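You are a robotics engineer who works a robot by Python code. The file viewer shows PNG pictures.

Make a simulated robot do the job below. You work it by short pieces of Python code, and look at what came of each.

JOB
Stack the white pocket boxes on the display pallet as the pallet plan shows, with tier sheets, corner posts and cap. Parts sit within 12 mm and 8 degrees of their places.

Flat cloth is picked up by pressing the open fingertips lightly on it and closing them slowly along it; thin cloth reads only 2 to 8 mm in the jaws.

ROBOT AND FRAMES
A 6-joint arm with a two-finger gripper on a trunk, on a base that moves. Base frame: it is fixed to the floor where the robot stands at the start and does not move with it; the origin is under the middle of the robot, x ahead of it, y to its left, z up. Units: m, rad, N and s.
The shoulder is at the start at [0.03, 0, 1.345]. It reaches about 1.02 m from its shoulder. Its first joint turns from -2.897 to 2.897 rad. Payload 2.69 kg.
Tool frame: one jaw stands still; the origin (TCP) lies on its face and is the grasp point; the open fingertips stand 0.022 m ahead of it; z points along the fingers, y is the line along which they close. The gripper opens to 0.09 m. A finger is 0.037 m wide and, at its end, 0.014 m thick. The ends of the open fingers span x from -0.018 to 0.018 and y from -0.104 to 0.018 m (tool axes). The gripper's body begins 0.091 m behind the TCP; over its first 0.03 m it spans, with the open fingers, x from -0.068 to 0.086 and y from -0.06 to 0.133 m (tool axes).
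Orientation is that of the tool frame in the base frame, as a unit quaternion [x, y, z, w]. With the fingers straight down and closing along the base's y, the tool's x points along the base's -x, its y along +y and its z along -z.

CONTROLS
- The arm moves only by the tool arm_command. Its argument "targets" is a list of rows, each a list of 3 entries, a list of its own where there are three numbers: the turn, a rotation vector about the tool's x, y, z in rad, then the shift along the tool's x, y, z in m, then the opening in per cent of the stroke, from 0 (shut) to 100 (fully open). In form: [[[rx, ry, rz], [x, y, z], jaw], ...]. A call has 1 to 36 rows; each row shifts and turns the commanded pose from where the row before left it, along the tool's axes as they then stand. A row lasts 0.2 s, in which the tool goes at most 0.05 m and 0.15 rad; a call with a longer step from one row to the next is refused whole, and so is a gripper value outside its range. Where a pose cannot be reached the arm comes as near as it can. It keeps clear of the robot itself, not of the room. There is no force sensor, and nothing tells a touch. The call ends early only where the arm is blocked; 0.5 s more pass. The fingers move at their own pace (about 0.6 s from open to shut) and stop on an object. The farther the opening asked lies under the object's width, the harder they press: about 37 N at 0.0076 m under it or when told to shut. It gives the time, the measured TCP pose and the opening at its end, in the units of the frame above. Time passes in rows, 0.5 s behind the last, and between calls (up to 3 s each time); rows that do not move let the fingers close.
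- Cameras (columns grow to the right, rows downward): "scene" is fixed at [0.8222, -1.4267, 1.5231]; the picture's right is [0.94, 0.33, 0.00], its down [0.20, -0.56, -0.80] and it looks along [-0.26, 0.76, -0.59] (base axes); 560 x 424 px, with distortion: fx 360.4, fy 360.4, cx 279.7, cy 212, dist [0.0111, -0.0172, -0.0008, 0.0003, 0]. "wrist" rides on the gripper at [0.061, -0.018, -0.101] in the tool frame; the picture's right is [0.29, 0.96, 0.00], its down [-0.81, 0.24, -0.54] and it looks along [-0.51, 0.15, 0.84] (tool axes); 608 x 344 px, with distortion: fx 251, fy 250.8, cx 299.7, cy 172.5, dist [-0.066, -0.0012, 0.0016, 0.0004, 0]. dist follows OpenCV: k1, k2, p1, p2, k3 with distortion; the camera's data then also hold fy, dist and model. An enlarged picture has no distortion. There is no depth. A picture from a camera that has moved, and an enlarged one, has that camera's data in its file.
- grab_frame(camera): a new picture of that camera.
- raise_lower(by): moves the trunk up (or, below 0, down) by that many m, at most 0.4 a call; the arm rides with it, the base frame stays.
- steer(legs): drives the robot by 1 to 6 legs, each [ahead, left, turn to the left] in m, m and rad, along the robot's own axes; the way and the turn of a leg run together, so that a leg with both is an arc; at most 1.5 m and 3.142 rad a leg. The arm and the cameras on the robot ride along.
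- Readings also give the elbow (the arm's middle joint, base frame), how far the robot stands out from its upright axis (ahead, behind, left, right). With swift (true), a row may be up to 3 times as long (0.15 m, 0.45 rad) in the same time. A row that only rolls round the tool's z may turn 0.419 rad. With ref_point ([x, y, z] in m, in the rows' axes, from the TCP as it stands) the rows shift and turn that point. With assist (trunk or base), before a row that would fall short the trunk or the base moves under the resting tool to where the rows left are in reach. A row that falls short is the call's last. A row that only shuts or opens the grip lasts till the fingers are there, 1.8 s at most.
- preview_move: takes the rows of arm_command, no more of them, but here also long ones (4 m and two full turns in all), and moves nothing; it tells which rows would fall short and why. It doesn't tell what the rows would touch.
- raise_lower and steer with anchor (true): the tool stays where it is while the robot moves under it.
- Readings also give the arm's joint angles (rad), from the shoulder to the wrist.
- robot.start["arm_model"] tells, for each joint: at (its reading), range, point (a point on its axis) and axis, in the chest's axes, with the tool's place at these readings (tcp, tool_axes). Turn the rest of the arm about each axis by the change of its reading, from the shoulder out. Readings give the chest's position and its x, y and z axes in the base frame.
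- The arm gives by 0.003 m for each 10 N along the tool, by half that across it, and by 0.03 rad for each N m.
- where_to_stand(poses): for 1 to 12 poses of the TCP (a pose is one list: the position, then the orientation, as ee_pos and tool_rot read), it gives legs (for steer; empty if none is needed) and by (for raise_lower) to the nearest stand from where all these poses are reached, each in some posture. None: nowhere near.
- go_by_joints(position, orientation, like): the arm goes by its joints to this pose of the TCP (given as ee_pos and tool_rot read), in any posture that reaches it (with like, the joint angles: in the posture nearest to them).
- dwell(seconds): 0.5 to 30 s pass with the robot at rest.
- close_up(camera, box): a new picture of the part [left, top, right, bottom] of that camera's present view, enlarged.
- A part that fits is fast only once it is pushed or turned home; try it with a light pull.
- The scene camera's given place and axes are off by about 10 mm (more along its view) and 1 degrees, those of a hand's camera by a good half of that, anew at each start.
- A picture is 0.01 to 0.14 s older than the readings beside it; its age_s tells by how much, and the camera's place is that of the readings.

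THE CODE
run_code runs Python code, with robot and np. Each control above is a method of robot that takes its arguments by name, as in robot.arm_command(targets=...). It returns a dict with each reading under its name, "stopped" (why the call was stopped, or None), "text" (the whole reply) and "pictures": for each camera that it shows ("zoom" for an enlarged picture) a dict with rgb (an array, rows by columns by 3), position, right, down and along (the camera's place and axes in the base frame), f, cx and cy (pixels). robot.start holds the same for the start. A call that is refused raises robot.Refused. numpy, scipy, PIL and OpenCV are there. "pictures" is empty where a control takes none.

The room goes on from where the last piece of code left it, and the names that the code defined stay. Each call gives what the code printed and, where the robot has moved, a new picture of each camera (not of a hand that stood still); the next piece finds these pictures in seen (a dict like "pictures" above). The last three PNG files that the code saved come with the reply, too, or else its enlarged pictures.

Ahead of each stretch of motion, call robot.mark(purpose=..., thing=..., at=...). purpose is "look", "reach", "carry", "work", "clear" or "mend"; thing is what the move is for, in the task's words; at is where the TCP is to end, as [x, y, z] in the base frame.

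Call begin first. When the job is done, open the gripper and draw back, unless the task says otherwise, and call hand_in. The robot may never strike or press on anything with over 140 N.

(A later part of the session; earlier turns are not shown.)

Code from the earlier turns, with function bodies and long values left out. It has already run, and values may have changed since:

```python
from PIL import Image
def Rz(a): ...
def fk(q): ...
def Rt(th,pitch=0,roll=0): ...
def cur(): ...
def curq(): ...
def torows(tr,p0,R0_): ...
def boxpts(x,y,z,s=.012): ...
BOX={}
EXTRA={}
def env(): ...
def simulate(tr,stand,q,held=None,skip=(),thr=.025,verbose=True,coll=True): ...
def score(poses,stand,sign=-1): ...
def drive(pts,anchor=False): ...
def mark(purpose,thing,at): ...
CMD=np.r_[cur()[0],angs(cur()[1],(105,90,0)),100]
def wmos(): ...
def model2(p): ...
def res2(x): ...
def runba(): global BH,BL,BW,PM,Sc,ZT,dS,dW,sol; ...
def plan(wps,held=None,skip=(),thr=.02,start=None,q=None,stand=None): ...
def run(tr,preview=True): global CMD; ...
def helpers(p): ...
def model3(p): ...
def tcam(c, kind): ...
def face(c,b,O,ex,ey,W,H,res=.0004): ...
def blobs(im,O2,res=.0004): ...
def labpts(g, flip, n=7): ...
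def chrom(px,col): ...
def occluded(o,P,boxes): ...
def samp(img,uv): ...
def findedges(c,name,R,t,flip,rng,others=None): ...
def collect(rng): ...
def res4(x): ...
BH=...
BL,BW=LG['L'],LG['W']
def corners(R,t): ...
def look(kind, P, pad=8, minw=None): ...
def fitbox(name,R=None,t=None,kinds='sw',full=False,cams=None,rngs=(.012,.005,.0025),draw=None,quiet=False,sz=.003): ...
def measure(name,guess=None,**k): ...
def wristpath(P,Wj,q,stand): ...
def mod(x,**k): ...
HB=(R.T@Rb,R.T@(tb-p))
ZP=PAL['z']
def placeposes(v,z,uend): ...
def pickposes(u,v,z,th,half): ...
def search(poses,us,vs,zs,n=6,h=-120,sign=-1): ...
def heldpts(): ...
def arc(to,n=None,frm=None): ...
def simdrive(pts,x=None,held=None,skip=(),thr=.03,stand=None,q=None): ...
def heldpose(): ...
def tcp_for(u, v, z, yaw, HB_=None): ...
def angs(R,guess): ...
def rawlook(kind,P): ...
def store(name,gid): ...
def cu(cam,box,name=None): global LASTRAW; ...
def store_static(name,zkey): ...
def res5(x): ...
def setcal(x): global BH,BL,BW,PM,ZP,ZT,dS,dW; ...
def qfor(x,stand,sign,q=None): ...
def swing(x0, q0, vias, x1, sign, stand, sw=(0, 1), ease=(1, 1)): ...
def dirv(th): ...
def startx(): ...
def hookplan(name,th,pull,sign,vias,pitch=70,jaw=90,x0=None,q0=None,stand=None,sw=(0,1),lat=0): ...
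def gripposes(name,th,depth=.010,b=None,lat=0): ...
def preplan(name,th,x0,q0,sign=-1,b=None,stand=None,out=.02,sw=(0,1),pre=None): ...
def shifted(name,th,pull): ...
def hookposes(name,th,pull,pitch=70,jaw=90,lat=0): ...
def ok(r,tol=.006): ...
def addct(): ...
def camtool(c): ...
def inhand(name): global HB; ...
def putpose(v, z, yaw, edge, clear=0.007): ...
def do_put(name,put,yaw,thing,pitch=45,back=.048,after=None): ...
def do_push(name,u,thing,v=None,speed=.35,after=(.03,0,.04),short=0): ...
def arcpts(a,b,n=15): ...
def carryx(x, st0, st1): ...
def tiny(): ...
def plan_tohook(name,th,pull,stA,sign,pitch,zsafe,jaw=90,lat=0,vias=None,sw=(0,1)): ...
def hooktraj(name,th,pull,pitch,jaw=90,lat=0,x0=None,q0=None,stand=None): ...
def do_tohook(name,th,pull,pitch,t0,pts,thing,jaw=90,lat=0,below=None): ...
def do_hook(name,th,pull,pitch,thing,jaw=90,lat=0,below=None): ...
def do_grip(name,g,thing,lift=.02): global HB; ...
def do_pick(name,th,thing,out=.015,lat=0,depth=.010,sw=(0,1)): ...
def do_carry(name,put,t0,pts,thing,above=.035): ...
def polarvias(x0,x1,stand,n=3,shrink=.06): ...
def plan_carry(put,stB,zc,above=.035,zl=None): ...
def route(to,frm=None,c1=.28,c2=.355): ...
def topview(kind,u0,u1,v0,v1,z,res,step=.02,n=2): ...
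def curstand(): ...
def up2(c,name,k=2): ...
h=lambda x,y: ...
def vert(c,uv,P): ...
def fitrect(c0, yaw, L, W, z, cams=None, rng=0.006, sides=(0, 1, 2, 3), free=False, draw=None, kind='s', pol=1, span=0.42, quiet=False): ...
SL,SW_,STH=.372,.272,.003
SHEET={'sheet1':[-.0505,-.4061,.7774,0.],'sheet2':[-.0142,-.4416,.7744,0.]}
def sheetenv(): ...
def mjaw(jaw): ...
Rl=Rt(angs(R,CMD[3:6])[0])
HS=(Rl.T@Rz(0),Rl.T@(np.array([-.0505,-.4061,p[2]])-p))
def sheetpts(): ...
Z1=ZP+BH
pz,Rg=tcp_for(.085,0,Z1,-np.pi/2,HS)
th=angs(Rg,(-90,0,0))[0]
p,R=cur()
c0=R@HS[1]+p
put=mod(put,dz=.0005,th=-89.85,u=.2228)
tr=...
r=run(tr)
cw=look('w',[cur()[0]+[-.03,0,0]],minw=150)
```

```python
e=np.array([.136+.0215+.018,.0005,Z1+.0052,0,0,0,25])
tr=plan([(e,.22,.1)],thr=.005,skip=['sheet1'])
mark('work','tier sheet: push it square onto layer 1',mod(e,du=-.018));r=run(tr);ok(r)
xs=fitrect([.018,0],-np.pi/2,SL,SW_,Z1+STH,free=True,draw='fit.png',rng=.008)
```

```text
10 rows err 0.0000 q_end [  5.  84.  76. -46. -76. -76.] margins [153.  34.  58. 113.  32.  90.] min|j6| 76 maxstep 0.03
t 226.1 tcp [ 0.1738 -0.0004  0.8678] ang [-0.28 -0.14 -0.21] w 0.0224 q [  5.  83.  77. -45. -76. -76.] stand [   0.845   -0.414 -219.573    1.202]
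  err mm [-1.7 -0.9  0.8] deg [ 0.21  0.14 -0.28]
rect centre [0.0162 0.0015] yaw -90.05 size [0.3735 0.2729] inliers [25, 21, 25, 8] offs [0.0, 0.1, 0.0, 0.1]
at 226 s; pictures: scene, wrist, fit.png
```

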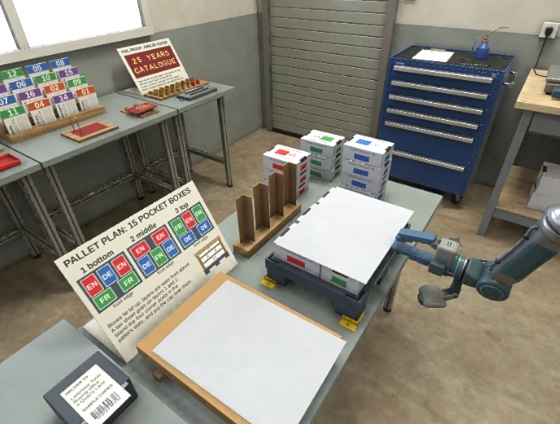

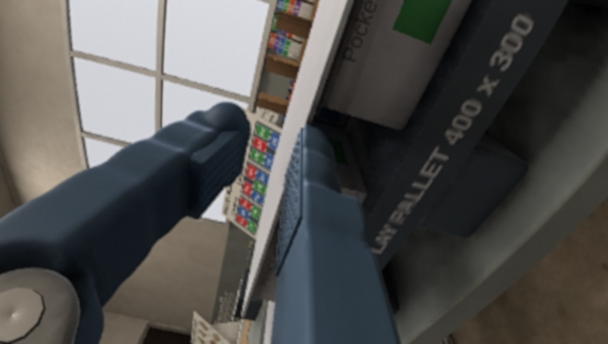

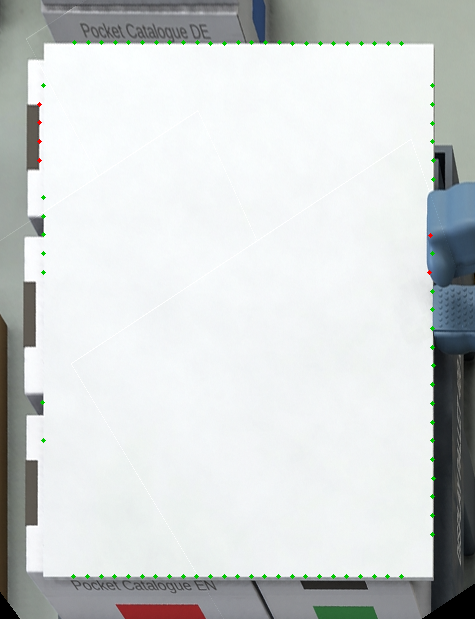

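```python
x0=startx();e=mod(x0,du=-.0147,dv=-.0004)
tr=plan([(e,.15,.1),(e,1,.1,.35),(mod(e,du=.05,dz=.025,jaw=60),.7,.3)],thr=.005,skip=['sheet1']);r=run(tr);ok(r)
xs=fitrect([.001,.001],-np.pi/2,SL,SW_,Z1+STH,free=True,draw='fit.png',rng=.005)
SHEET['sheet1']=[xs[0],xs[1],Z1,xs[2]];sheetenv()
measure('EN3',kinds='s');measure('EN4',kinds='s')
def cornerposes(name,b=None,th=110,fromend=.022,depth=.006):
    b=b or BOX[name];R=Rz(b[3]);p=np.array(b[:3])+R@np.array([-BL/2+fromend,BW/2-depth,0]);t=th+np.degrees(b[3])
    g=np.r_[p,t,0,0,100];pre=g.copy();pre[:3]+=dirv(t)*.052+[0,0,-.007];return pre,g
pull=.049+BOX['EN3'][0]-BOX['EN4'][0];print(pull)
poses=list(hookposes('EN3',180,pull,68))+list(cornerposes('EN3',shifted('EN3',180,pull)))
print([(a,float(b),float(c)) for a,b,c,_ in search(poses,np.arange(-.6,.3,.05),np.arange(.85,1.1,.05),[1.2],n=14)])
print(score(poses,(-.15,.9,-110,1.2)))
```

```text
8 rows err 0.0000 q_end [  7.  79.  85. -47. -79. -79.] margins [157.  33.  62. 117.  36.  93.] min|j6| 75 maxstep 0.09
t 228.9 tcp [ 0.2101 -0.0002  0.8901] ang [ 0.17  0.11 -0.01] w 0.0541 q [  7.  79.  85. -48. -79. -78.] stand [   0.845   -0.414 -219.573    1.202]
  err mm [ 1.   0.5 -2.7] deg [-0.2  -0.26  0.45]
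rect centre [0.0016 0.0008] yaw -89.75 size [0.3732 0.2729] inliers [25, 25, 25, 25] offs [0.0, -0.0, -0.0, -0.0]
EN3 at [-0.382   0.2616  0.835 ] yaw 0.59 tilt [-0.  0.] d [-0.2  0.6  0. ] n [75] res mm 0.24
EN4 at [-0.384   0.2654  0.7779] yaw -0.03 tilt [0. 0.] d [-0.1  0.4  0. ] n [28] res mm 0.05
0.05098692921290188
[(17, -0.35, 0.9), (15, -0.3, 0.9), (15, -0.4, 0.9), (14, -0.4, 0.95), (14, -0.45, 0.95), (13, -0.25, 0.9), (13, -0.35, 0.95), (13, -0.5, 0.95), (12, -0.3, 0.95), (11, -0.2, 0.9), (11, -0.4, 1.0), (11, -0.45, 1.0), (11, -0.45, 0.9), (11, -0.55, 0.95)]
(np.float64(8.545181469801111), array([[  -1.,   55.,   81., -154.,  -54.,  -36.],
       [  -1.,   60.,   80., -153.,  -51.,  -38.],
       [   4.,   62.,   73., -155.,  -56.,  -40.],
       [  36.,   87.,   82.,  -77.,  -87.,  -78.],
       [  31.,   86.,   80.,  -72.,  -86.,  -77.]]))
at 229 s; pictures: scene, wrist, fit.png
```

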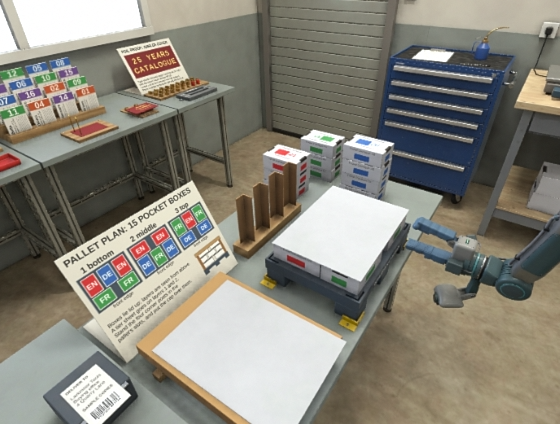

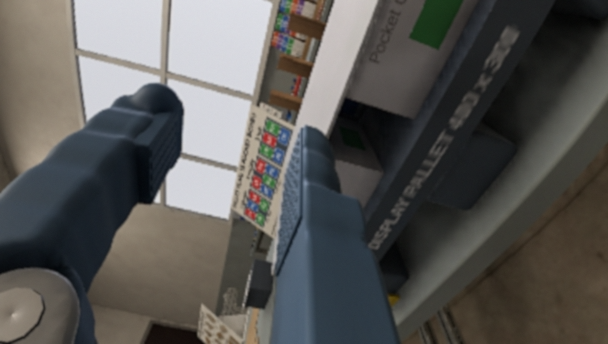

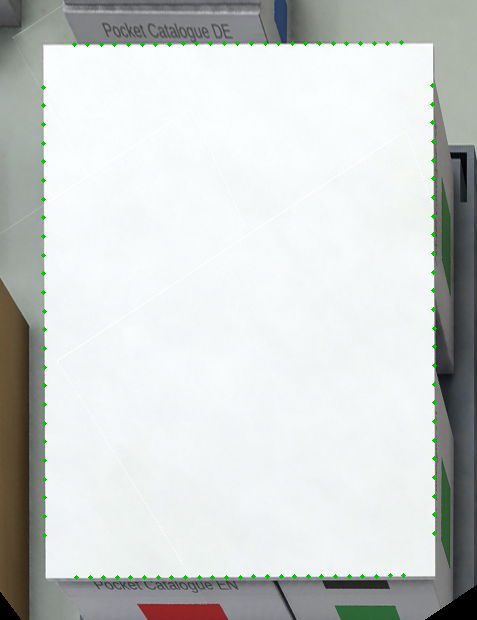

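```python
pull=.049+BOX['EN3'][0]-BOX['EN4'][0]-.001
t0,pts,t2,q2,stA=plan_tohook('EN3',180,pull,(-.32,.9,-95),-1,68,1.02)
b3=shifted('EN3',180,pull+.001);pre,g=cornerposes('EN3',b3)
t3,q3=preplan('EN3',110,t2[-1],q2,b=b3,stand=stA,pre=pre)
old=BOX['EN3'];BOX['EN3']=b3;_=plan([(mod(g,dz=-.005),.4,.1),(mod(g,jaw=64),1,.1)],start=pre,q=q3,stand=stA,thr=.03);BOX['EN3']=old
print(robot.preview_move(targets=torows(t0,*cur()))['text'])
```

```text
13 rows err 0.0000 q_end [  -1.   44.   89. -152.  -52.  -23.] margins [153.  41.  58.  12.  37.  96.] min|j6| 52 maxstep 0.17
[[   0.53    0.55 -189.3 ]
 [  -0.32    0.9   -95.  ]] [[ 0.69 -0.76  0.53]
 [ 0.51 -0.9   1.65]]
drive: top 0.28 frame 0.35 bench 0.46 {} end tcp [-0.2736  0.2616  1.02  ]
13 rows err 0.0000 q_end [   4.   53.   87. -150.  -48.  -31.] margins [159.  61.  58.  13.  64. 138.] min|j6| 43 maxstep 0.06
15 rows err 0.0000 q_end [ 38.  84. 103. -64. -93. -97.] margins [121.  34.  39.  17.  22.  75.] min|j6| 49 maxstep 0.15
   near: fixed-EN3 18mm@14
6 rows err 0.0000 q_end [ 32.  83. 100. -57. -92. -93.] margins [127.  34.  44. 101.  22.  76.] min|j6| 92 maxstep 0.04
   near: moving-EN3 -0mm@5, fixed-EN3 0mm@5, fixed-EN4 3mm@4, block-table 16mm@4
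every row is in reach
at 229 s; pictures: scene, wrist
```

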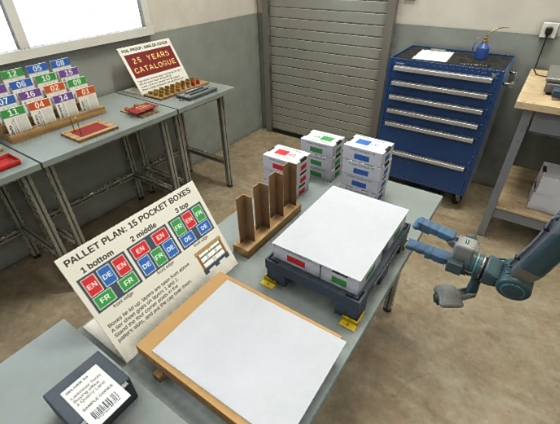

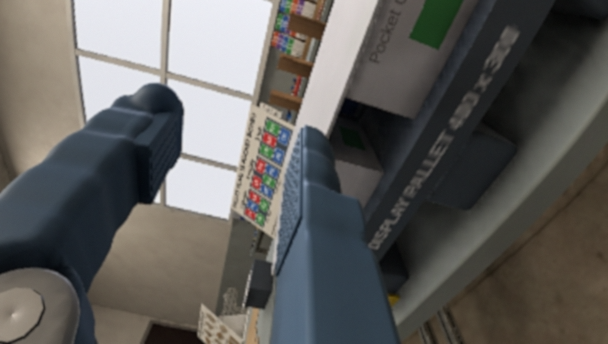

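```python
pull=.050+BOX['EN3'][0]-BOX['EN4'][0]
do_tohook('EN3',180,pull,68,t0,pts,'third EN pocket box',below='EN4')
```

```text
t 231.9 tcp [ 0.2924 -0.0896  1.021 ] ang [53.99 68.04 -1.42] w 0.0812 q [  -1.   43.   89. -151.  -52.  -23.] stand [   0.845   -0.414 -219.573    1.202]
  err mm [-0.7  0.1  1. ] deg [ 0.34  0.41 -0.12]
t 242.4 tcp [-0.2856  0.2723  1.0224] ang [177.37  67.91  -1.61] w 0.0812 q [  -1.   43.   89. -151.  -52.  -23.] stand [ -0.32    0.914 -96.09    1.201]
13 rows err 0.0000 q_end [   3.   54.   84. -151.  -49.  -30.] margins [160.  59.  58.  13.  64. 140.] min|j6| 44 maxstep 0.07
t 245.5 tcp [-0.3326  0.2616  0.9314] ang [180.02  68.05  -0.06] w 0.0812 q [   3.   54.   85. -151.  -49.  -30.] stand [ -0.32    0.913 -96.09    1.201]
  err mm [-2.  -0.  -1.7] deg [-0.02  0.05  0.07]
EN3 at [-0.4333  0.2627  0.835 ] yaw 0.42 tilt [-0.  0.] d [ 0.6  1.1 -0. ] n [70, 28] res mm 0.22
EN4 at [-0.384   0.2654  0.7779] yaw -0.01 tilt [ 0. -0.] d [-0.1 -0.   0. ] n [28] res mm 0.07
overhang 0.04930433060601902
at 246 s; pictures: scene, wrist, fit.png
```

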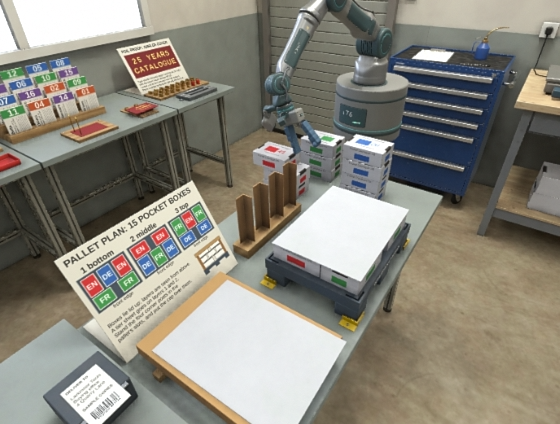

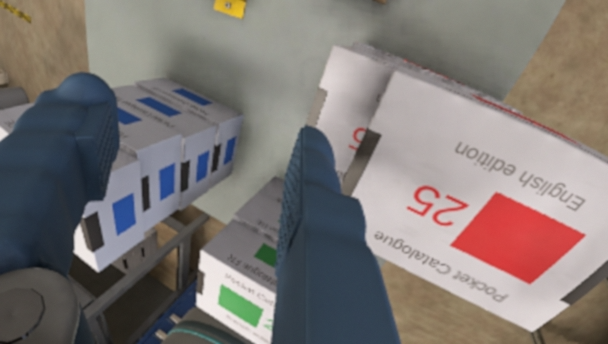

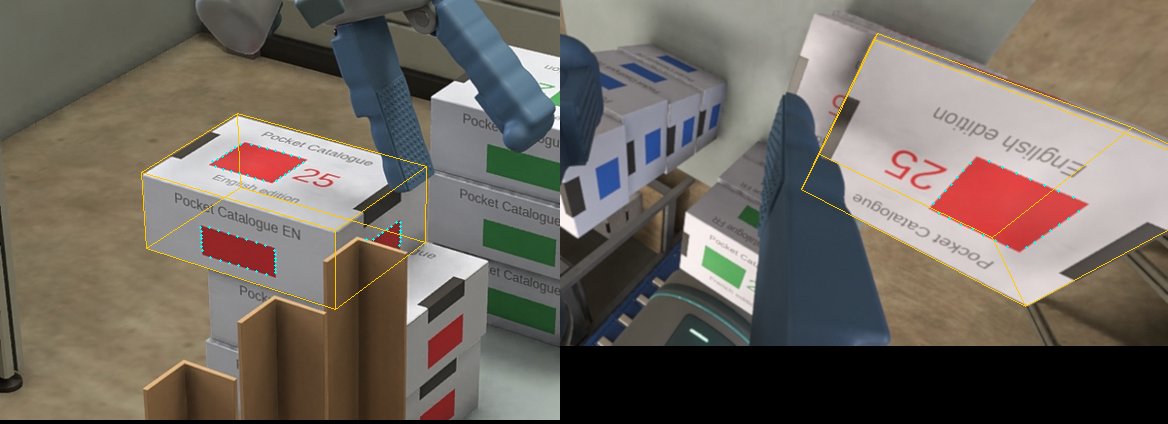

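```python
pre,g=cornerposes('EN3',fromend=.020,depth=.006)
t3,q3=preplan('EN3',110,startx(),curq(),pre=pre,out=.012)
mark('reach','third EN pocket box',g);r=run(t3);ok(r)
fitbox('EN3',kinds='w');fitbox('EN4',kinds='w')
do_grip('EN3',g,'third EN pocket box')
fitbox('EN3',*heldpose(),kinds='sw',full=True,draw='fit.png');measure('EN4',kinds='s')
```

```text
14 rows err 0.0000 q_end [ 36.  84. 102. -63. -93. -95.] margins [124.  34.  41.  17.  22.  77.] min|j6| 51 maxstep 0.16
   near: fixed-EN3 19mm@13
t 249.5 tcp [-0.5078  0.3597  0.8282] ang [110.41  -0.01   0.16] w 0.0901 q [ 36.  84. 103. -62. -93. -96.] stand [ -0.322   0.913 -96.09    1.202]
  err mm [ 2.1 -0.5  0.2] deg [ 0.05 -0.15 -0.01]
EN3 at [-0.4324  0.2641  0.835 ] yaw 0.78 tilt [ 0. -0.] d [ 0.9  1.4 -0. ] n [56] res mm 0.78
EN4 at [-0.3897  0.2837  0.7779] yaw 14.82 tilt [0. 0.] d [-5.7 18.3 -0. ] n [23] res mm 0.33
13 rows err 0.0000 q_end [ 30.  81. 102. -56. -91. -92.] margins [129.  34.  45. 103.  22.  77.] min|j6| 91 maxstep 0.04
   near: fixed-EN4 5mm@3
t 253.7 tcp [-0.4929  0.3123  0.8549] ang [110.56  -0.07  -0.17] w 0.0586 q [ 30.  80. 102. -57. -91. -92.] stand [ -0.322   0.913 -96.09    1.202]
  err mm [-1.2  0.7 -0.4] deg [-0.13  0.13  0.15]
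in hand [-0.0387  0.0002  0.066 ] yaw -109.86 n 56
EN3 at [-0.4339  0.2644  0.8547] yaw 0.68 tilt [-0.13 -0.12] d [-0.4  0.4  0. ] n [80] res mm 0.26
EN3 at [-0.4338  0.2644  0.8543] yaw 0.72 tilt [ 0.09 -0.22] d [-0.3  0.3 -0.4] n [80, 56] res mm 0.21
EN4 at [-0.3841  0.2657  0.7779] yaw -0.15 tilt [-0.  0.] d [-0.   0.3  0. ] n [29] res mm 0.09
at 254 s; pictures: scene, wrist, fit.png
```

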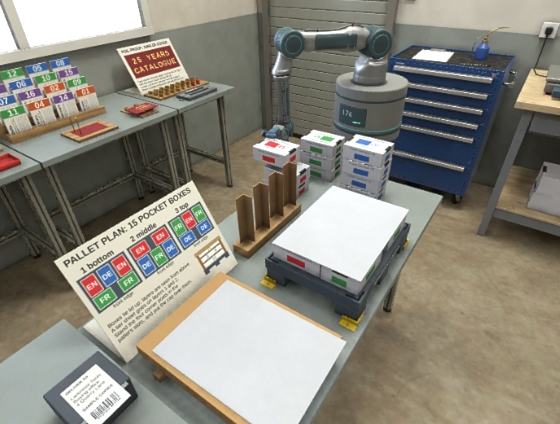

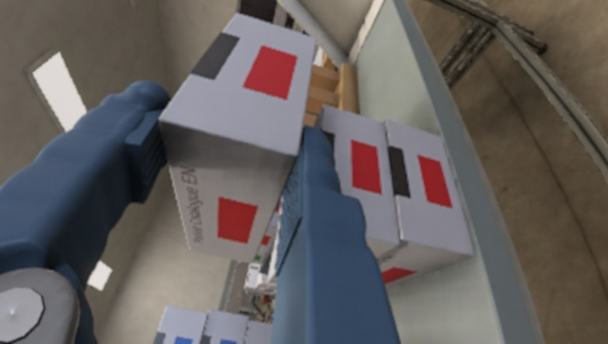

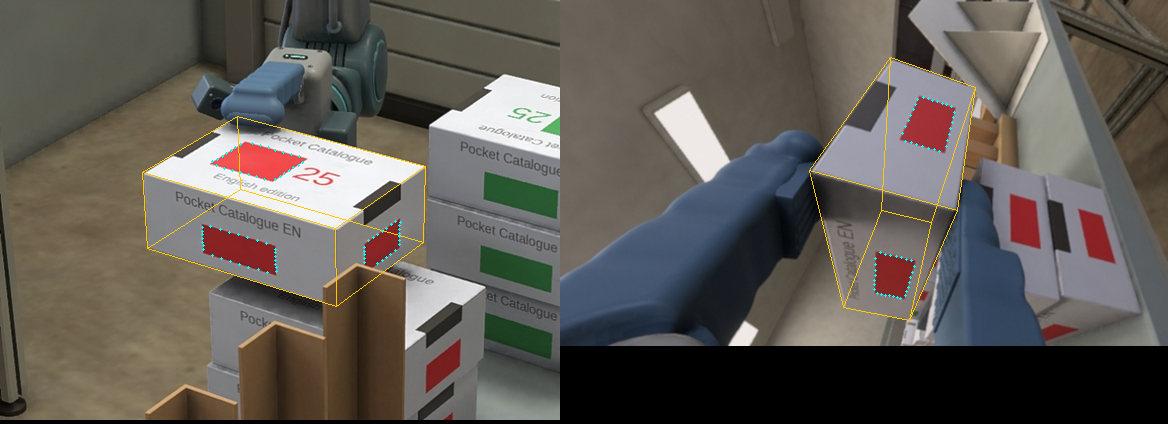

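```python
Z2=Z1+STH;yaw=-np.pi/2;put=putpose(-.103,Z2,yaw,.138,clear=.0055);print(put,put[:3]+Rt(*put[3:6])@HB[1])
ps=[put,mod(put,du=.05,dv=.02),[.22,-.103,Z2+.048,0,45,0],[-.008,-.103,Z2+.048,0,45,0]]
print([(a,float(b),float(c)) for a,b,c,_ in search(ps,np.arange(.45,.7,.05),np.arange(.2,.8,.05),[1.2],n=12)])
t0,pts=plan_carry(put,(.52,.46,-150),1.125,zl=1.10)
```

```text
[ 0.17   -0.0442  0.8651 19.8627  0.      0.     45.    ] [ 0.121  -0.103   0.8649]
[(20, 0.5, 0.45), (19, 0.55, 0.45), (19, 0.5, 0.5), (16, 0.5, 0.4), (15, 0.6, 0.4), (15, 0.55, 0.4), (12, 0.6, 0.45), (12, 0.5, 0.35), (11, 0.65, 0.4), (11, 0.65, 0.35), (11, 0.55, 0.5), (9, 0.6, 0.35)]
16 rows err 0.0000 q_end [ -46.   41.  126.   57.  -83. -101.] margins [118.  39.  15. 107.  24.  71.] min|j6| 81 maxstep 0.24
   near: fixed-EN4 21mm@0, block-table 24mm@0
[[   0.27    0.91  -96.09]
 [   0.52    0.46 -150.  ]] hand before drive [-0.12  0.33  1.12 73.77]
drive: top 0.30 frame 0.36 bench 0.51 {} end tcp [ 0.17   -0.0442  1.125 ]
7 rows err 0.0000 q_end [-46.  74. 109.  56. -92. -87.] margins [118.  44.  22. 108.  23.  73.] min|j6| 84 maxstep 0.11
   near: fixed-sheet1 22mm@6
at 254 s; pictures: none, as the robot has not moved
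```

```python
do_carry('EN3',put,t0,pts,'EN pocket box to layer 2, back left')
```

```text
t 257.6 tcp [-0.1191  0.3314  1.1255] ang [73.56  0.36  0.07] w 0.0584 q [ -46.   41.  126.   57.  -82. -101.] stand [ -0.316   0.912 -96.09    1.202]
  err mm [ 1.5 -1.3  0.5] deg [ 0.32 -0.17 -0.22]
t 263.7 tcp [ 0.171  -0.0392  1.1264] ang [20.05  0.11  0.12] w 0.0584 q [ -46.   41.  126.   57.  -83. -101.] stand [   0.522    0.464 -149.547    1.202]
7 rows err 0.0000 q_end [-45.  74. 108.  56. -91. -88.] margins [119.  44.  21. 108.  24.  73.] min|j6| 83 maxstep 0.11
t 266.2 tcp [ 0.1687 -0.0437  0.8987] ang [20.05  0.12 -0.11] w 0.0584 q [-45.  74. 109.  56. -91. -88.] stand [   0.521    0.464 -149.547    1.201]
  err mm [-1.3  0.5 -1.4] deg [ 0.14 -0.08  0.19]
in hand [-0.0388  0.0001  0.0659] yaw -109.64 n 56
EN3 at [ 0.1195 -0.1014  0.8984] yaw -90.09 tilt [-0.14  0.08] d [-0.6  1.5  0. ] n [56] res mm 0.11
at 266 s; pictures: scene, wrist, fit.png
```

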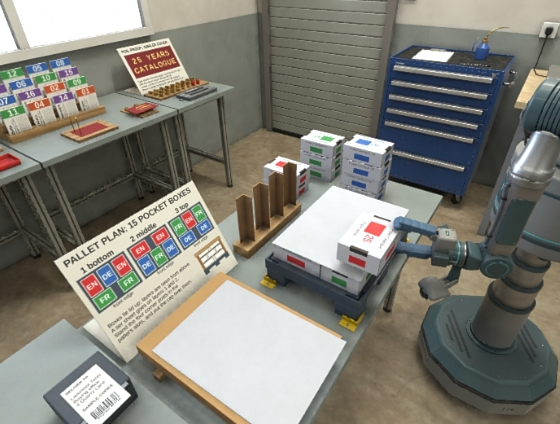

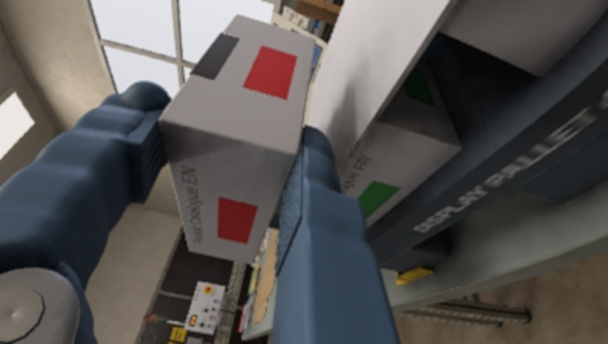

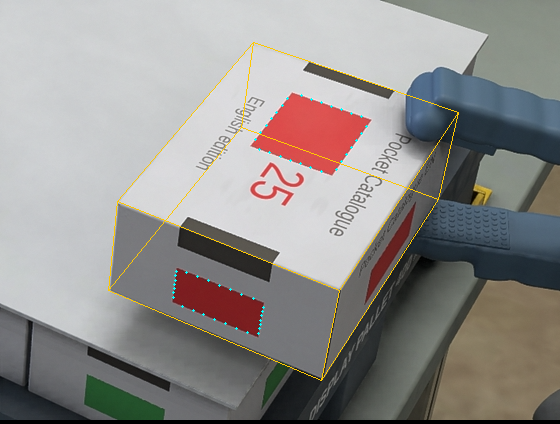

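```python
def fitsheet(k,**kw):
    b=SHEET[k];x=fitrect(b[:2],b[3],.3732,.2729,b[2]+STH,**{'rng':.006,**kw});SHEET[k]=[x[0],x[1],b[2],x[2]];sheetenv();return x
do_put('EN3',mod(put,du=.0005,dv=-.001),yaw,'EN pocket box onto the tier sheet',back=.048)
fitsheet('sheet1')
assert abs(BOX['EN3'][1]+.103)<.005 and abs(np.cos(BOX['EN3'][3]))<.03
do_push('EN3',-.079,'EN pocket box: push it to layer 2, back left',short=.15,after=None,speed=.25)
fitsheet('sheet1',draw='top.png')
```

```text
18 rows err 0.0000 q_end [ -47.   56.   97.  105.  -45. -129.] margins [112.  39.  39.  59.  23.  43.] min|j6| 45 maxstep 0.17
   near: fixed-sheet1 5mm@2, fixed-FR1 11mm@2
t 271.4 tcp [ 0.2043 -0.1026  0.914 ] ang [-0.18 44.78  0.07] w 0.0811 q [ -47.   56.   97.  105.  -46. -128.] stand [   0.522    0.464 -149.547    1.201]
  err mm [-1.1  1.6  1.6] deg [-0.05  0.22 -0.23]
EN3 at [ 0.1213 -0.1041  0.8648] yaw -90.55 tilt [-0. -0.] d [-0.4  0.   0. ] n [54] res mm 0.13
rect centre [0.0016 0.0008] yaw -89.75 size [0.3732 0.2729] inliers [19, 4, 25, 25] offs [0.1, 1.0, 0.1, 0.0]
9 rows err 0.0000 q_end [ -41.   58.   93.  103.  -43. -133.] margins [118.  60.  51.  59.  70.  39.] min|j6| 43 maxstep 0.02
t 273.3 tcp [ 0.1422 -0.106   0.9111] ang [-0.33 45.28 -0.37] w 0.0811 q [ -41.   57.   92.  104.  -43. -134.] stand [   0.523    0.464 -149.547    1.201]
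  err mm [ 1.1 -1.9 -1.3] deg [ 0.26 -0.29 -0.07]
EN3 at [ 0.0728 -0.1037  0.8648] yaw -90.63 tilt [-0. -0.] d [1.8 0.5 0. ] n [72] res mm 0.13
rect centre [0.0016 0.0008] yaw -89.76 size [0.3732 0.2729] inliers [14, 12, 25, 25] offs [0.1, -0.0, 0.1, 0.0]
at 273 s; pictures: scene, wrist, fit.png, top.png
```

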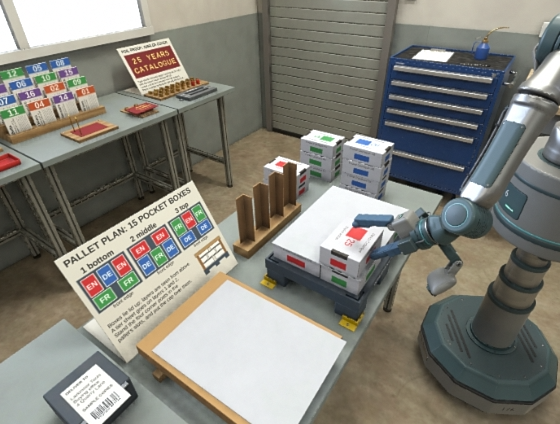

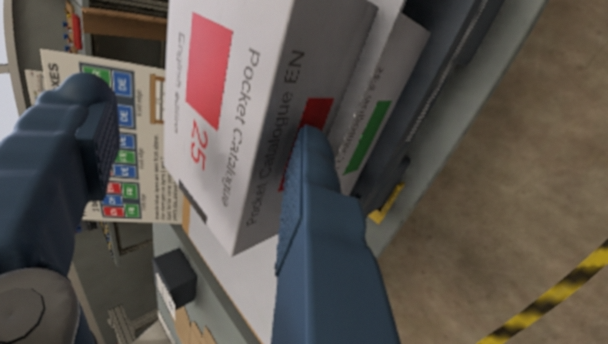

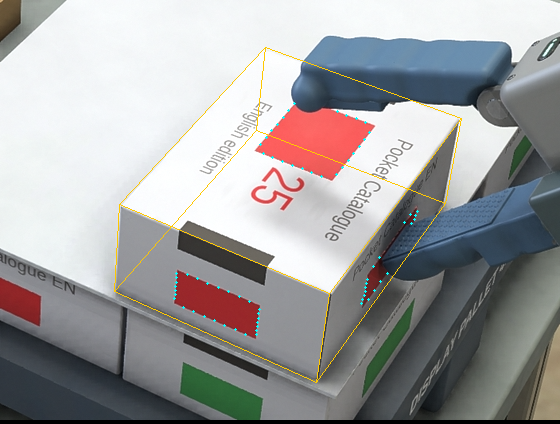

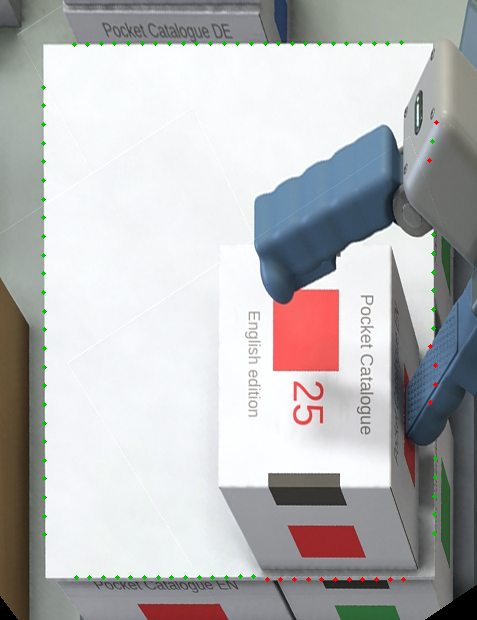

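```python
CMD[3]=.2
do_push('EN3',-.079,'EN pocket box: push it to layer 2, back left',v=-.1025,after=(.03,.01,.05))
fitsheet('sheet1');measure('EN4',kinds='s');measure('EN5',kinds='s')
pull=.050+BOX['EN4'][0]-BOX['EN5'][0];print(pull)
t0,pts,t2,q2,stA=plan_tohook('EN4',180,pull,(-.32,.9,-85),-1,68,1.02,vias=[[.06,-.08,1.04]])
b3=shifted('EN4',180,pull);pre,g=cornerposes('EN4',b3,fromend=.02)
t3,q3=preplan('EN4',110,t2[-1],q2,b=b3,stand=stA,pre=pre,out=.012)
old=BOX['EN4'];BOX['EN4']=b3;_=plan([(mod(g,dz=-.005),.4,.1),(mod(g,jaw=64),1,.1)],start=pre,q=q3,stand=stA,thr=.03);BOX['EN4']=old
```

```text
15 rows err 0.0000 q_end [ -30.   56.   86.  105.  -39. -149.] margins [123.  54.  55.  59.  72.  23.] min|j6| 38 maxstep 0.08
t 276.8 tcp [ 0.0193 -0.0913  0.9628] ang [ 0.54 44.82  0.18] w 0.0811 q [ -30.   55.   86.  105.  -39. -148.] stand [   0.521    0.464 -149.547    1.201]
  err mm [-1.8  1.2  0.4] deg [-0.13  0.18  0.22]
EN3 at [-0.08   -0.1006  0.8648] yaw -90.08 tilt [-0. -0.] d [-1.   1.9  0. ] n [84] res mm 0.15
rect centre [0.0013 0.0004] yaw -89.79 size [0.3732 0.2729] inliers [17, 14, 2, 8] offs [0.1, -0.1, -0.1, -0.1]
EN4 at [-0.3841  0.2661  0.7779] yaw -0.39 tilt [-0. -0.] d [-0.   0.4 -0. ] n [46] res mm 0.09
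EN5 at [-0.3857  0.2616  0.7209] yaw -0.93 tilt [ 0. -0.] d [0.3 0.4 0. ] n [28] res mm 0.05
0.05165476313273215
24 rows err 0.0000 q_end [  10.   44.   90. -152.  -52.  -23.] margins [132.  64.  28.  12.  63.  26.] min|j6| 40 maxstep 0.20
[[  0.21   0.9  -85.  ]
 [ -0.32   0.9  -85.  ]] [[-0.26 -0.5   1.13]
 [-0.05 -0.53  0.  ]]
drive: top 0.28 frame 0.35 bench 0.52 {} end tcp [-0.2757  0.2661  1.02  ]
14 rows err 0.0000 q_end [  15.   59.   86. -148.  -44.  -35.] margins [148.  55.  57.  13.  64. 135.] min|j6| 40 maxstep 0.07
15 rows err 0.0000 q_end [ 49.  92.  95. -64. -93. -97.] margins [111.  26.  46.  19.  22.  75.] min|j6| 46 maxstep 0.14
   near: body-table 14mm@14, fixed-EN4 19mm@14
6 rows err 0.0000 q_end [ 43.  91.  92. -58. -92. -93.] margins [115.  26.  52. 101.  22.  76.] min|j6| 92 maxstep 0.04
   near: moving-EN4 -0mm@5, fixed-EN4 0mm@5, fixed-EN5 6mm@4, body-table 11mm@1, block-table 18mm@4
at 277 s; pictures: scene, wrist, fit.png
```

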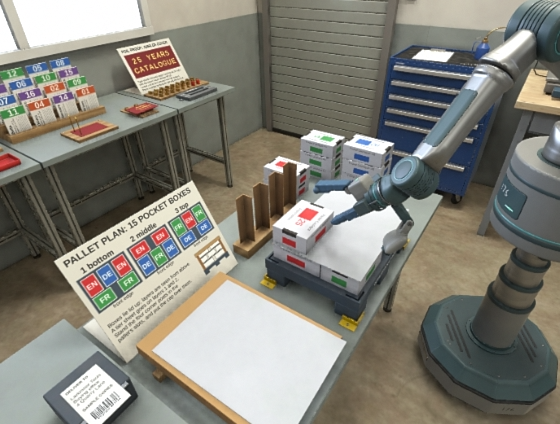

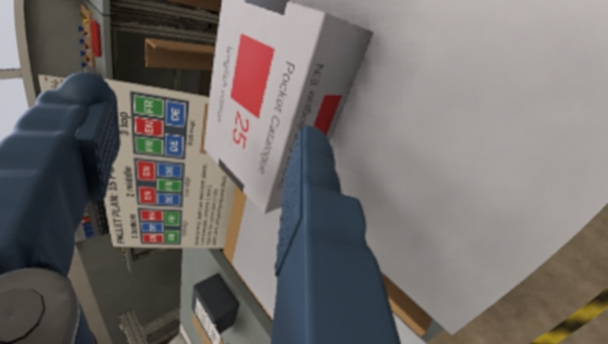

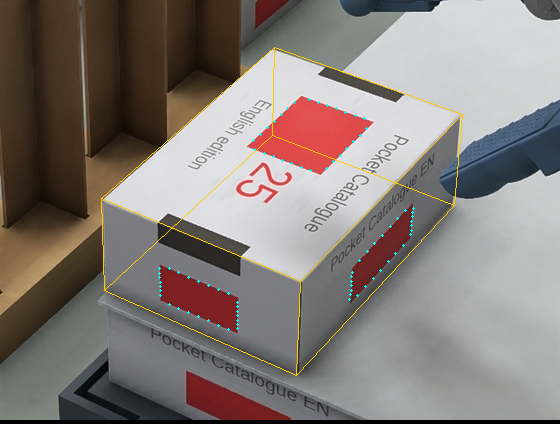

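```python
do_tohook('EN4',180,pull,68,t0,pts,'fourth EN pocket box',below='EN5')
```

```text
t 282.9 tcp [-0.0303  0.15    1.0195] ang [115.78  67.64   0.36] w 0.0811 q [   9.   43.   91. -151.  -52.  -23.] stand [   0.519    0.467 -149.547    1.201]
  err mm [ 1.6 -1.6 -0.5] deg [-0.27 -0.28 -0.01]
t 289.1 tcp [-0.2688  0.2708  1.0187] ang [179.61  67.63   0.21] w 0.0811 q [   9.   43.   91. -151.  -52.  -23.] stand [ -0.315   0.903 -85.319   1.201]
14 rows err 0.0000 q_end [  15.   59.   85. -148.  -45.  -35.] margins [148.  54.  57.  13.  64. 135.] min|j6| 40 maxstep 0.07
t 292.3 tcp [-0.3349  0.2669  0.8769] ang [180.1   68.05  -0.14] w 0.0811 q [  15.   58.   86. -148.  -44.  -35.] stand [ -0.316   0.903 -85.319   1.201]
  err mm [-2.6  0.7  0.9] deg [-0.05  0.05  0.23]
EN4 at [-0.4359  0.2658  0.7779] yaw 1.62 tilt [-0.  0.] d [-0.1 -0.3  0. ] n [50, 28] res mm 0.60
EN5 at [-0.3858  0.2615  0.7209] yaw -0.85 tilt [0. 0.] d [-0.  -0.1  0. ] n [28] res mm 0.05
overhang 0.05011175257859679
at 292 s; pictures: scene, wrist, fit.png
```

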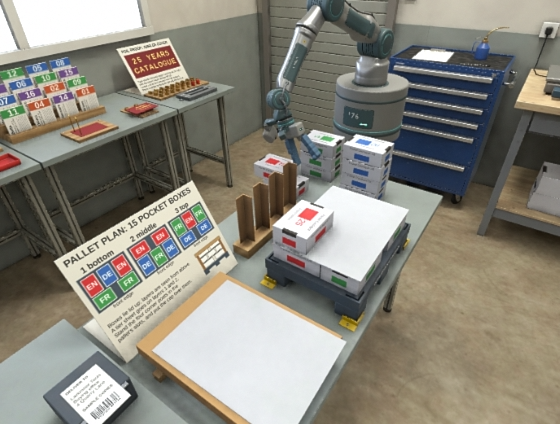

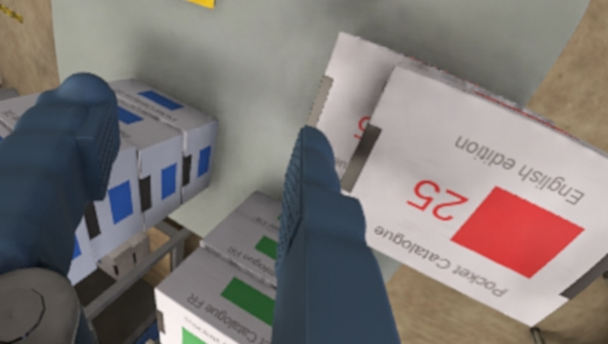

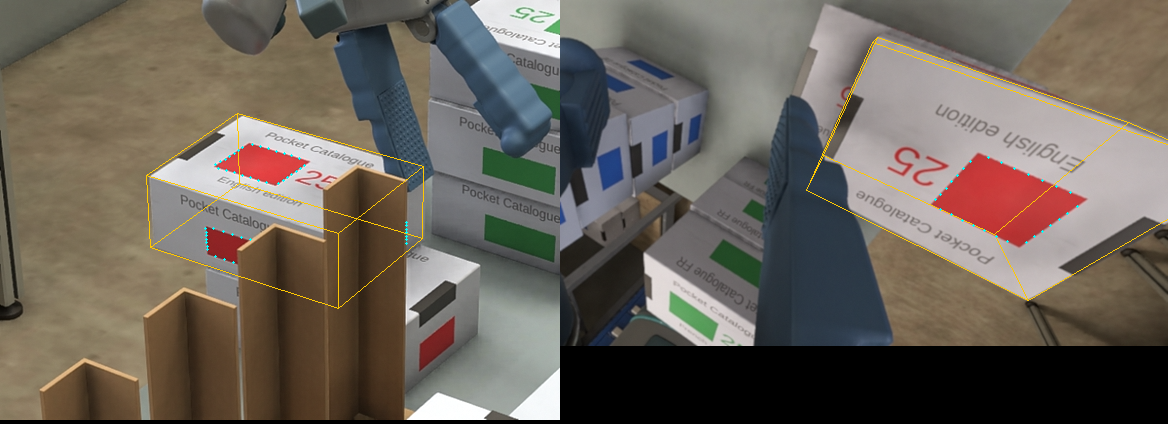

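```python
_fe=findedges
def findedges(c,name,R,t,flip,rng,others=None):
    if others is None:others=[b for k,b in env().items() if (k[:2] in('EN','FR','DE','sh') or k[:4]=='post') and k!=name]
    return _fe(c,name,R,t,flip,rng,others)
fitbox('EN4',kinds='w');measure('EN4',kinds='s');measure('EN4',draw='top.png')
pre,g=cornerposes('EN4',fromend=.020,depth=.006)
t3,q3=preplan('EN4',110,startx(),curq(),pre=pre,out=.012)
mark('reach','fourth EN pocket box',g);r=run(t3);ok(r)
do_grip('EN4',g,'fourth EN pocket box');measure('EN5',kinds='s')
yaw=-np.pi/2;put=putpose(.103,Z2,yaw,.137,clear=.0055);print(put,put[:3]+Rt(*put[3:6])@HB[1])
ps=[put,mod(put,du=.05,dv=.02),[.22,.103,Z2+.048,0,45,0],[-.008,.103,Z2+.048,0,45,0]]
print([(a,float(b),float(c)) for a,b,c,_ in search(ps,np.arange(.4,.7,.05),np.arange(.4,.9,.05),[1.2],n=12)])
t0,pts=plan_carry(put,(.5,.66,-130),1.125,zl=1.10)
```

```text
EN4 at [-0.4366  0.2653  0.7779] yaw 0.47 tilt [-0.  0.] d [-0.7 -0.6  0. ] n [28] res mm 0.30
EN4 at [-0.4338  0.2652  0.7779] yaw -0.33 tilt [0. 0.] d [ 2.1 -0.6  0. ] n [42] res mm 0.10
EN4 at [-0.4359  0.2658  0.7779] yaw 1.52 tilt [-0.  0.] d [-2.1  0.6  0. ] n [42, 28] res mm 0.53
14 rows err 0.0000 q_end [ 50.  92.  93. -67. -92. -94.] margins [111.  26.  48.  19.  23.  78.] min|j6| 46 maxstep 0.14
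   near: fixed-EN4 19mm@13, body-table 19mm@13
t 296.4 tcp [-0.5134  0.361   0.7717] ang [111.62  -0.18   0.23] w 0.0899 q [ 49.  92.  93. -66. -92. -95.] stand [ -0.317   0.905 -85.319   1.202]
  err mm [ 0.9 -0.9  0.8] deg [-0.08 -0.28  0.1 ]
13 rows err 0.0000 q_end [ 43.  89.  93. -60. -91. -91.] margins [116.  26.  54.  99.  23.  78.] min|j6| 91 maxstep 0.04
   near: fixed-EN5 7mm@3
t 300.1 tcp [-0.4944  0.3145  0.7974] ang [111.05   1.16  -0.42] w 0.0587 q [ 43.  87.  95. -59. -90. -93.] stand [ -0.317   0.903 -85.319   1.202]
  err mm [ 0.8  0.9 -0.8] deg [ 0.93  0.82 -0.47]
in hand [-0.0388  0.      0.0664] yaw -110.60 n 56
EN4 at [-0.4355  0.2672  0.7957] yaw -0.60 tilt [-0.81  0.94] d [-1.1  0.7  0. ] n [46] res mm 0.15
EN5 at [-0.3858  0.2616  0.7209] yaw -0.88 tilt [0. 0.] d [-0.  0.  0.] n [28] res mm 0.06
[ 0.1691  0.1627  0.8651 20.601   0.      0.     45.    ] [0.1206 0.103  0.8651]
[(23, 0.45, 0.7), (20, 0.5, 0.7), (19, 0.5, 0.65), (18, 0.55, 0.65), (17, 0.45, 0.75), (15, 0.5, 0.6), (14, 0.6, 0.6), (14, 0.55, 0.6), (13, 0.6, 0.65), (13, 0.4, 0.8), (12, 0.65, 0.6), (12, 0.55, 0.7)]
15 rows err 0.0000 q_end [-27.  40. 129.  57. -84. -99.] margins [121.  32.  13. 105.  25.  73.] min|j6| 83 maxstep 0.31
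   near: fixed-EN5 22mm@0, block-table 23mm@0
[[   0.16    0.9   -85.32]
 [   0.5     0.66 -130.  ]] hand before drive [-0.2   0.32  1.12 65.28]
drive: top 0.29 frame 0.35 bench 0.52 {} end tcp [0.1691 0.1627 1.125 ]
7 rows err 0.0000 q_end [-27.  74. 112.  56. -93. -85.] margins [137.  44.  19. 108.  22.  75.] min|j6| 85 maxstep 0.12
   near: fixed-sheet1 22mm@6
at 300 s; pictures: scene, wrist, top.png, fit.png
```

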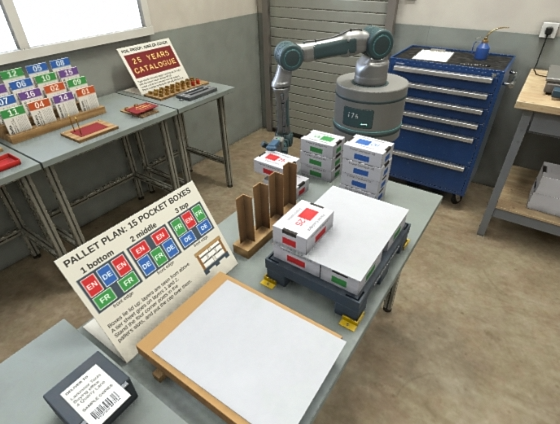

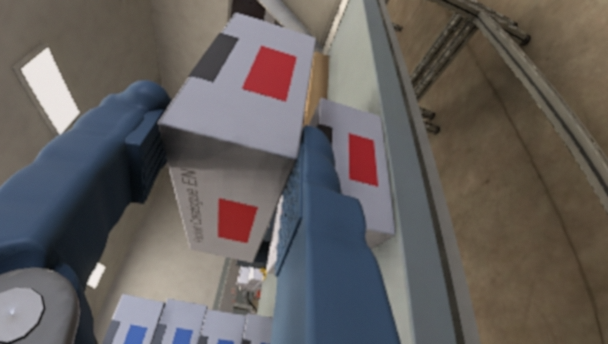

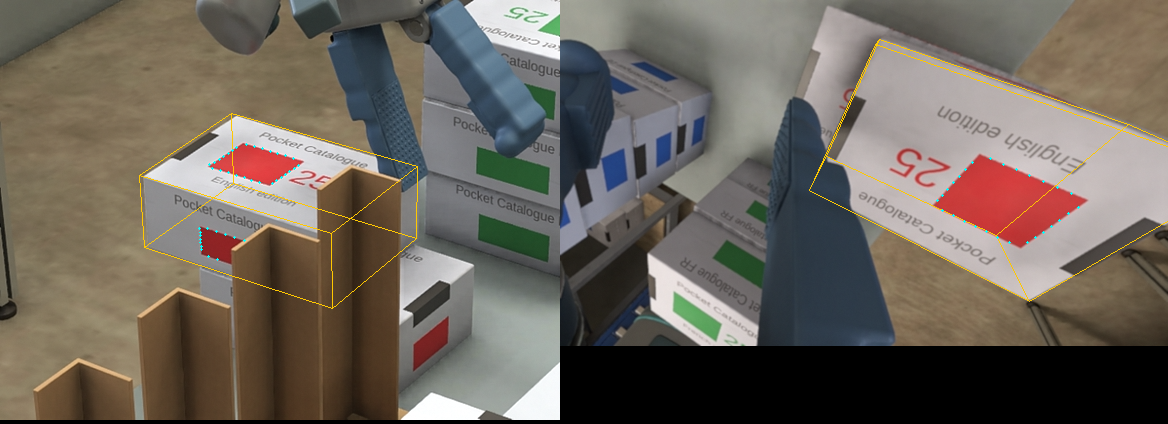

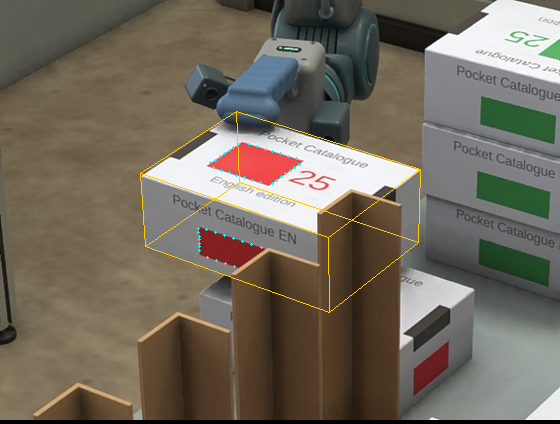

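```python
def measure(name,guess=None,kinds='sw',**k):
    if guess is not None:BOX[name]=list(guess)
    R,t,yaw=fitbox(name,kinds=kinds[0],**k)
    if len(kinds)>1:
        k.pop('draw',None);R2,t2,y2=fitbox(name,Rz(yaw),t,kinds=kinds[1],rngs=(.006,.003),**k)
        if np.linalg.norm(t2-t)<.005:t=(t+t2)/2
    BOX[name]=[t[0],t[1],BOX[name][2],yaw];return BOX[name]
def retime(x0,tr,q0=None,stand=None,lim=.2):
    q0=curq() if q0 is None else q0;Q=np.vstack([q0,simulate(tr,stand or curstand(),q0,verbose=False,coll=False)[0]]);c=np.r_[0,np.cumsum(np.maximum(1,np.abs(np.diff(Q,axis=0)).max(1)/lim))];n=int(np.ceil(c[-1]-1e-6))
    X=np.vstack([x0,tr]);t=np.arange(1,n+1)*c[-1]/n;return np.array([np.interp(t,c,X[:,j]) for j in range(7)]).T
t0=retime(startx(),t0);simulate(t0,curstand(),curq(),held=heldpts())
do_carry('EN4',put,t0,pts,'EN pocket box to layer 2, back right')
```

```text
18 rows err 0.0000 q_end [-27.  40. 129.  57. -84. -99.] margins [121.  32.  13. 105.  25.  73.] min|j6| 83 maxstep 0.20
   near: fixed-EN5 21mm@0, block-table 23mm@0
t 305.1 tcp [-0.2067  0.322   1.1284] ang [65.56 -0.34  0.98] w 0.0587 q [-27.  39. 131.  56. -85. -97.] stand [ -0.312   0.904 -85.319   1.203]
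  err mm [-4.   5.1  3.4] deg [-0.72 -0.75  0.28]
Traceback (most recent call last):
  File "code83", line 13, in <module>
    do_carry('EN4',put,t0,pts,'EN pocket box to layer 2, back right')
    ~~~~~~~~^^^^^^^^^^^^^^^^^^^^^^^^^^^^^^^^^^^^^^^^^^^^^^^^^^^^^^^^^
  File "code51", line 19, in do_carry
    mark('carry',thing,put);r=run(t0);ok(r);r=drive(pts);assert not r['stopped']
                                      ~~^^^
  File "code45", line 7, in ok
    assert not r['stopped'] and np.linalg.norm(cur()[0]-CMD[:3])<tol,'off track'
           ^^^^^^^^^^^^^^^^^^^^^^^^^^^^^^^^^^^^^^^^^^^^^^^^^^^^^^^^^
AssertionError: off track
at 305 s; pictures: scene, wrist
```

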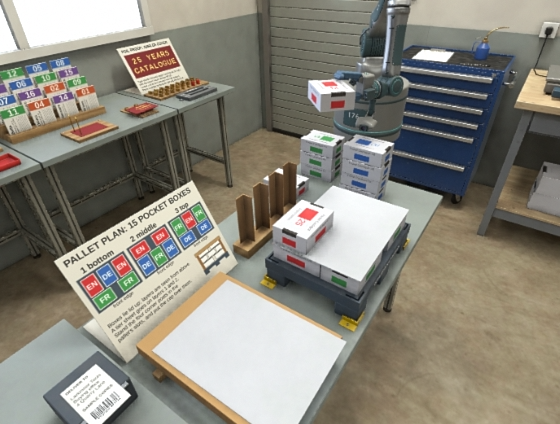

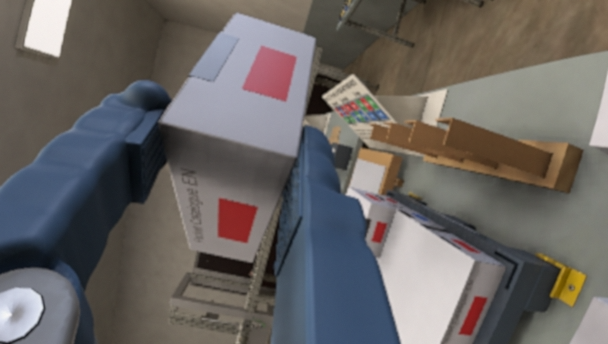

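```python
def do_carry(name,put,t0,pts,thing,above=.035):
    mark('carry',thing,put)
    if t0 is not None:r=run(retime(startx(),t0));ok(r,.015)
    if pts:r=drive(pts);assert not r['stopped']
    CMD[3]=put[3]+(CMD[3]-put[3]+180)%360-180
    tr=plan([(mod(put,dz=above),1,.3)],held=heldpts());r=run(tr);ok(r,.01);inhand(name);fitbox(name,*heldpose(),kinds='s',draw='fit.png')
do_carry('EN4',put,None,pts,'EN pocket box to layer 2, back right')
```

```text
t 310.2 tcp [0.1661 0.1719 1.1284] ang [21.08 -0.62  0.88] w 0.0587 q [-27.  39. 131.  56. -85. -97.] stand [   0.496    0.66  -129.494    1.201]
7 rows err 0.0000 q_end [-27.  74. 112.  57. -93. -85.] margins [137.  44.  17. 107.  22.  76.] min|j6| 86 maxstep 0.12
t 312.8 tcp [0.1695 0.161  0.8989] ang [20.8  -0.17  0.05] w 0.0587 q [-27.  74. 112.  57. -93. -85.] stand [   0.496    0.66  -129.494    1.202]
  err mm [ 0.4 -1.6 -1.2] deg [-0.11  0.15  0.2 ]
in hand [-0.0388  0.0001  0.0665] yaw -110.60 n 56
EN4 at [0.1207 0.0999 0.8991] yaw -90.34 tilt [ 0.11 -0.15] d [-0.4 -1.2  0. ] n [56] res mm 0.10
at 313 s; pictures: scene, wrist, fit.png
```

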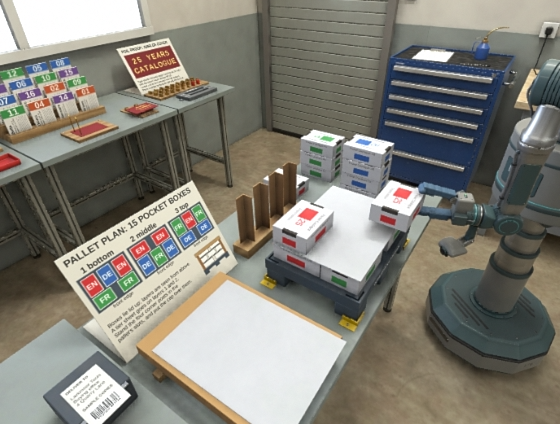

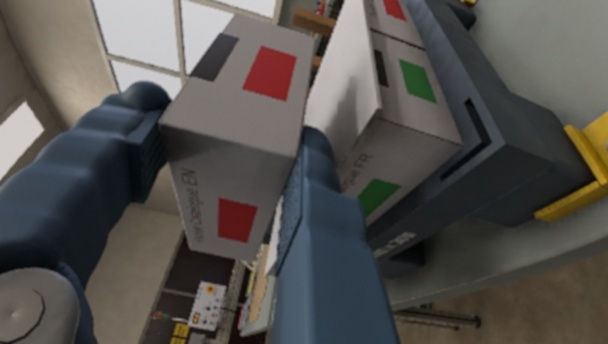

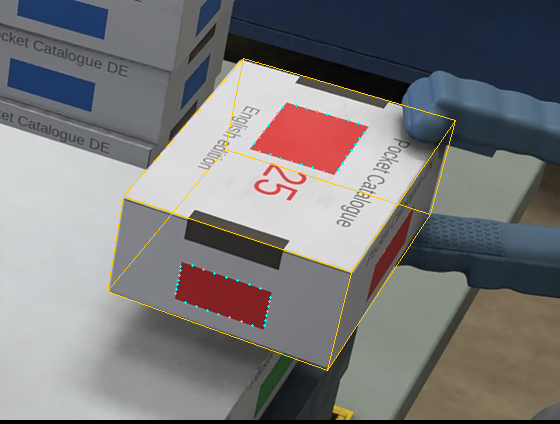

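```python
do_put('EN4',mod(put,dv=.0005),yaw,'EN pocket box onto the tier sheet',back=.048)
assert abs(BOX['EN4'][1]-.103)<.005 and abs(np.cos(BOX['EN4'][3]))<.03
do_push('EN4',-.0785,'EN pocket box: push it to layer 2, back right',v=.1025,after=(.03,.01,.05))
fitsheet('sheet1');measure('DE2',kinds='s');measure('DE3',kinds='s')
pull=.042+BOX['DE3'][0]-BOX['DE2'][0];print(pull)
h=hookposes('DE2',0,pull,70);pg=list(gripposes('DE2',0,b=shifted('DE2',0,pull)))+[[.17,-.125,Z2,0,0,0],[.22,-.125,Z2,0,0,0],[.158,-.125,Z2+.033,0,0,0]]
o=[]
for u in np.arange(.5,.72,.02):
    for v in np.arange(.4,.7,.02):
        st=(u,v,-130,1.2);o.append((round(min(score(h,st,1)[0],score(pg,st)[0])),round(u,2),round(v,2)))
print([(a,float(b),float(c)) for a,b,c in sorted(o,reverse=True)[:8]])
```

```text
18 rows err 0.0000 q_end [ -28.   55.  101.  103.  -45. -125.] margins [131.  38.  35.  61.  21.  47.] min|j6| 45 maxstep 0.17
   near: fixed-sheet1 5mm@8, fixed-FR2 10mm@3
t 317.8 tcp [0.2042 0.103  0.9131] ang [ 0.18 44.99  0.06] w 0.0807 q [ -29.   54.  101.  104.  -46. -125.] stand [   0.497    0.66  -129.494    1.202]
  err mm [-0.1 -0.4  0.7] deg [-0.05  0.01  0.14]
EN4 at [0.1213 0.1034 0.8648] yaw -90.60 tilt [-0. -0.] d [ 0.8 -0.   0. ] n [56] res mm 0.14
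18 rows err 0.0000 q_end [ -10.   54.   91.  102.  -39. -144.] margins [136.  57.  46.  61.  70.  28.] min|j6| 38 maxstep 0.08
t 322.6 tcp [0.0216 0.1127 0.9637] ang [ 0.18 44.99  0.06] w 0.0807 q [ -11.   53.   91.  102.  -39. -144.] stand [   0.496    0.66  -129.494    1.202]
  err mm [-0.   0.2  1.3] deg [-0.05  0.01  0.14]
EN4 at [-0.0792  0.1033  0.8648] yaw -90.19 tilt [-0. -0.] d [-0.7  0.8 -0. ] n [71] res mm 0.13
rect centre [0.0013 0.0007] yaw -89.71 size [0.3732 0.2729] inliers [20, 25, 16, 1] offs [0.1, 0.1, 0.0, -0.5]
DE2 at [-0.1046  0.4041  0.8921] yaw -0.79 tilt [-0.  0.] d [-0.5  1.4  0. ] n [34] res mm 0.04
DE3 at [-0.1005  0.3988  0.835 ] yaw 1.36 tilt [-0. -0.] d [ 0.2 -0.2  0. ] n [51] res mm 0.09
0.046053724578142725
[(11, 0.64, 0.56), (11, 0.64, 0.54), (10, 0.64, 0.52), (10, 0.62, 0.56), (9, 0.64, 0.5), (9, 0.62, 0.54), (8, 0.66, 0.44), (8, 0.66, 0.42)]
at 323 s; pictures: scene, wrist, fit.png
```

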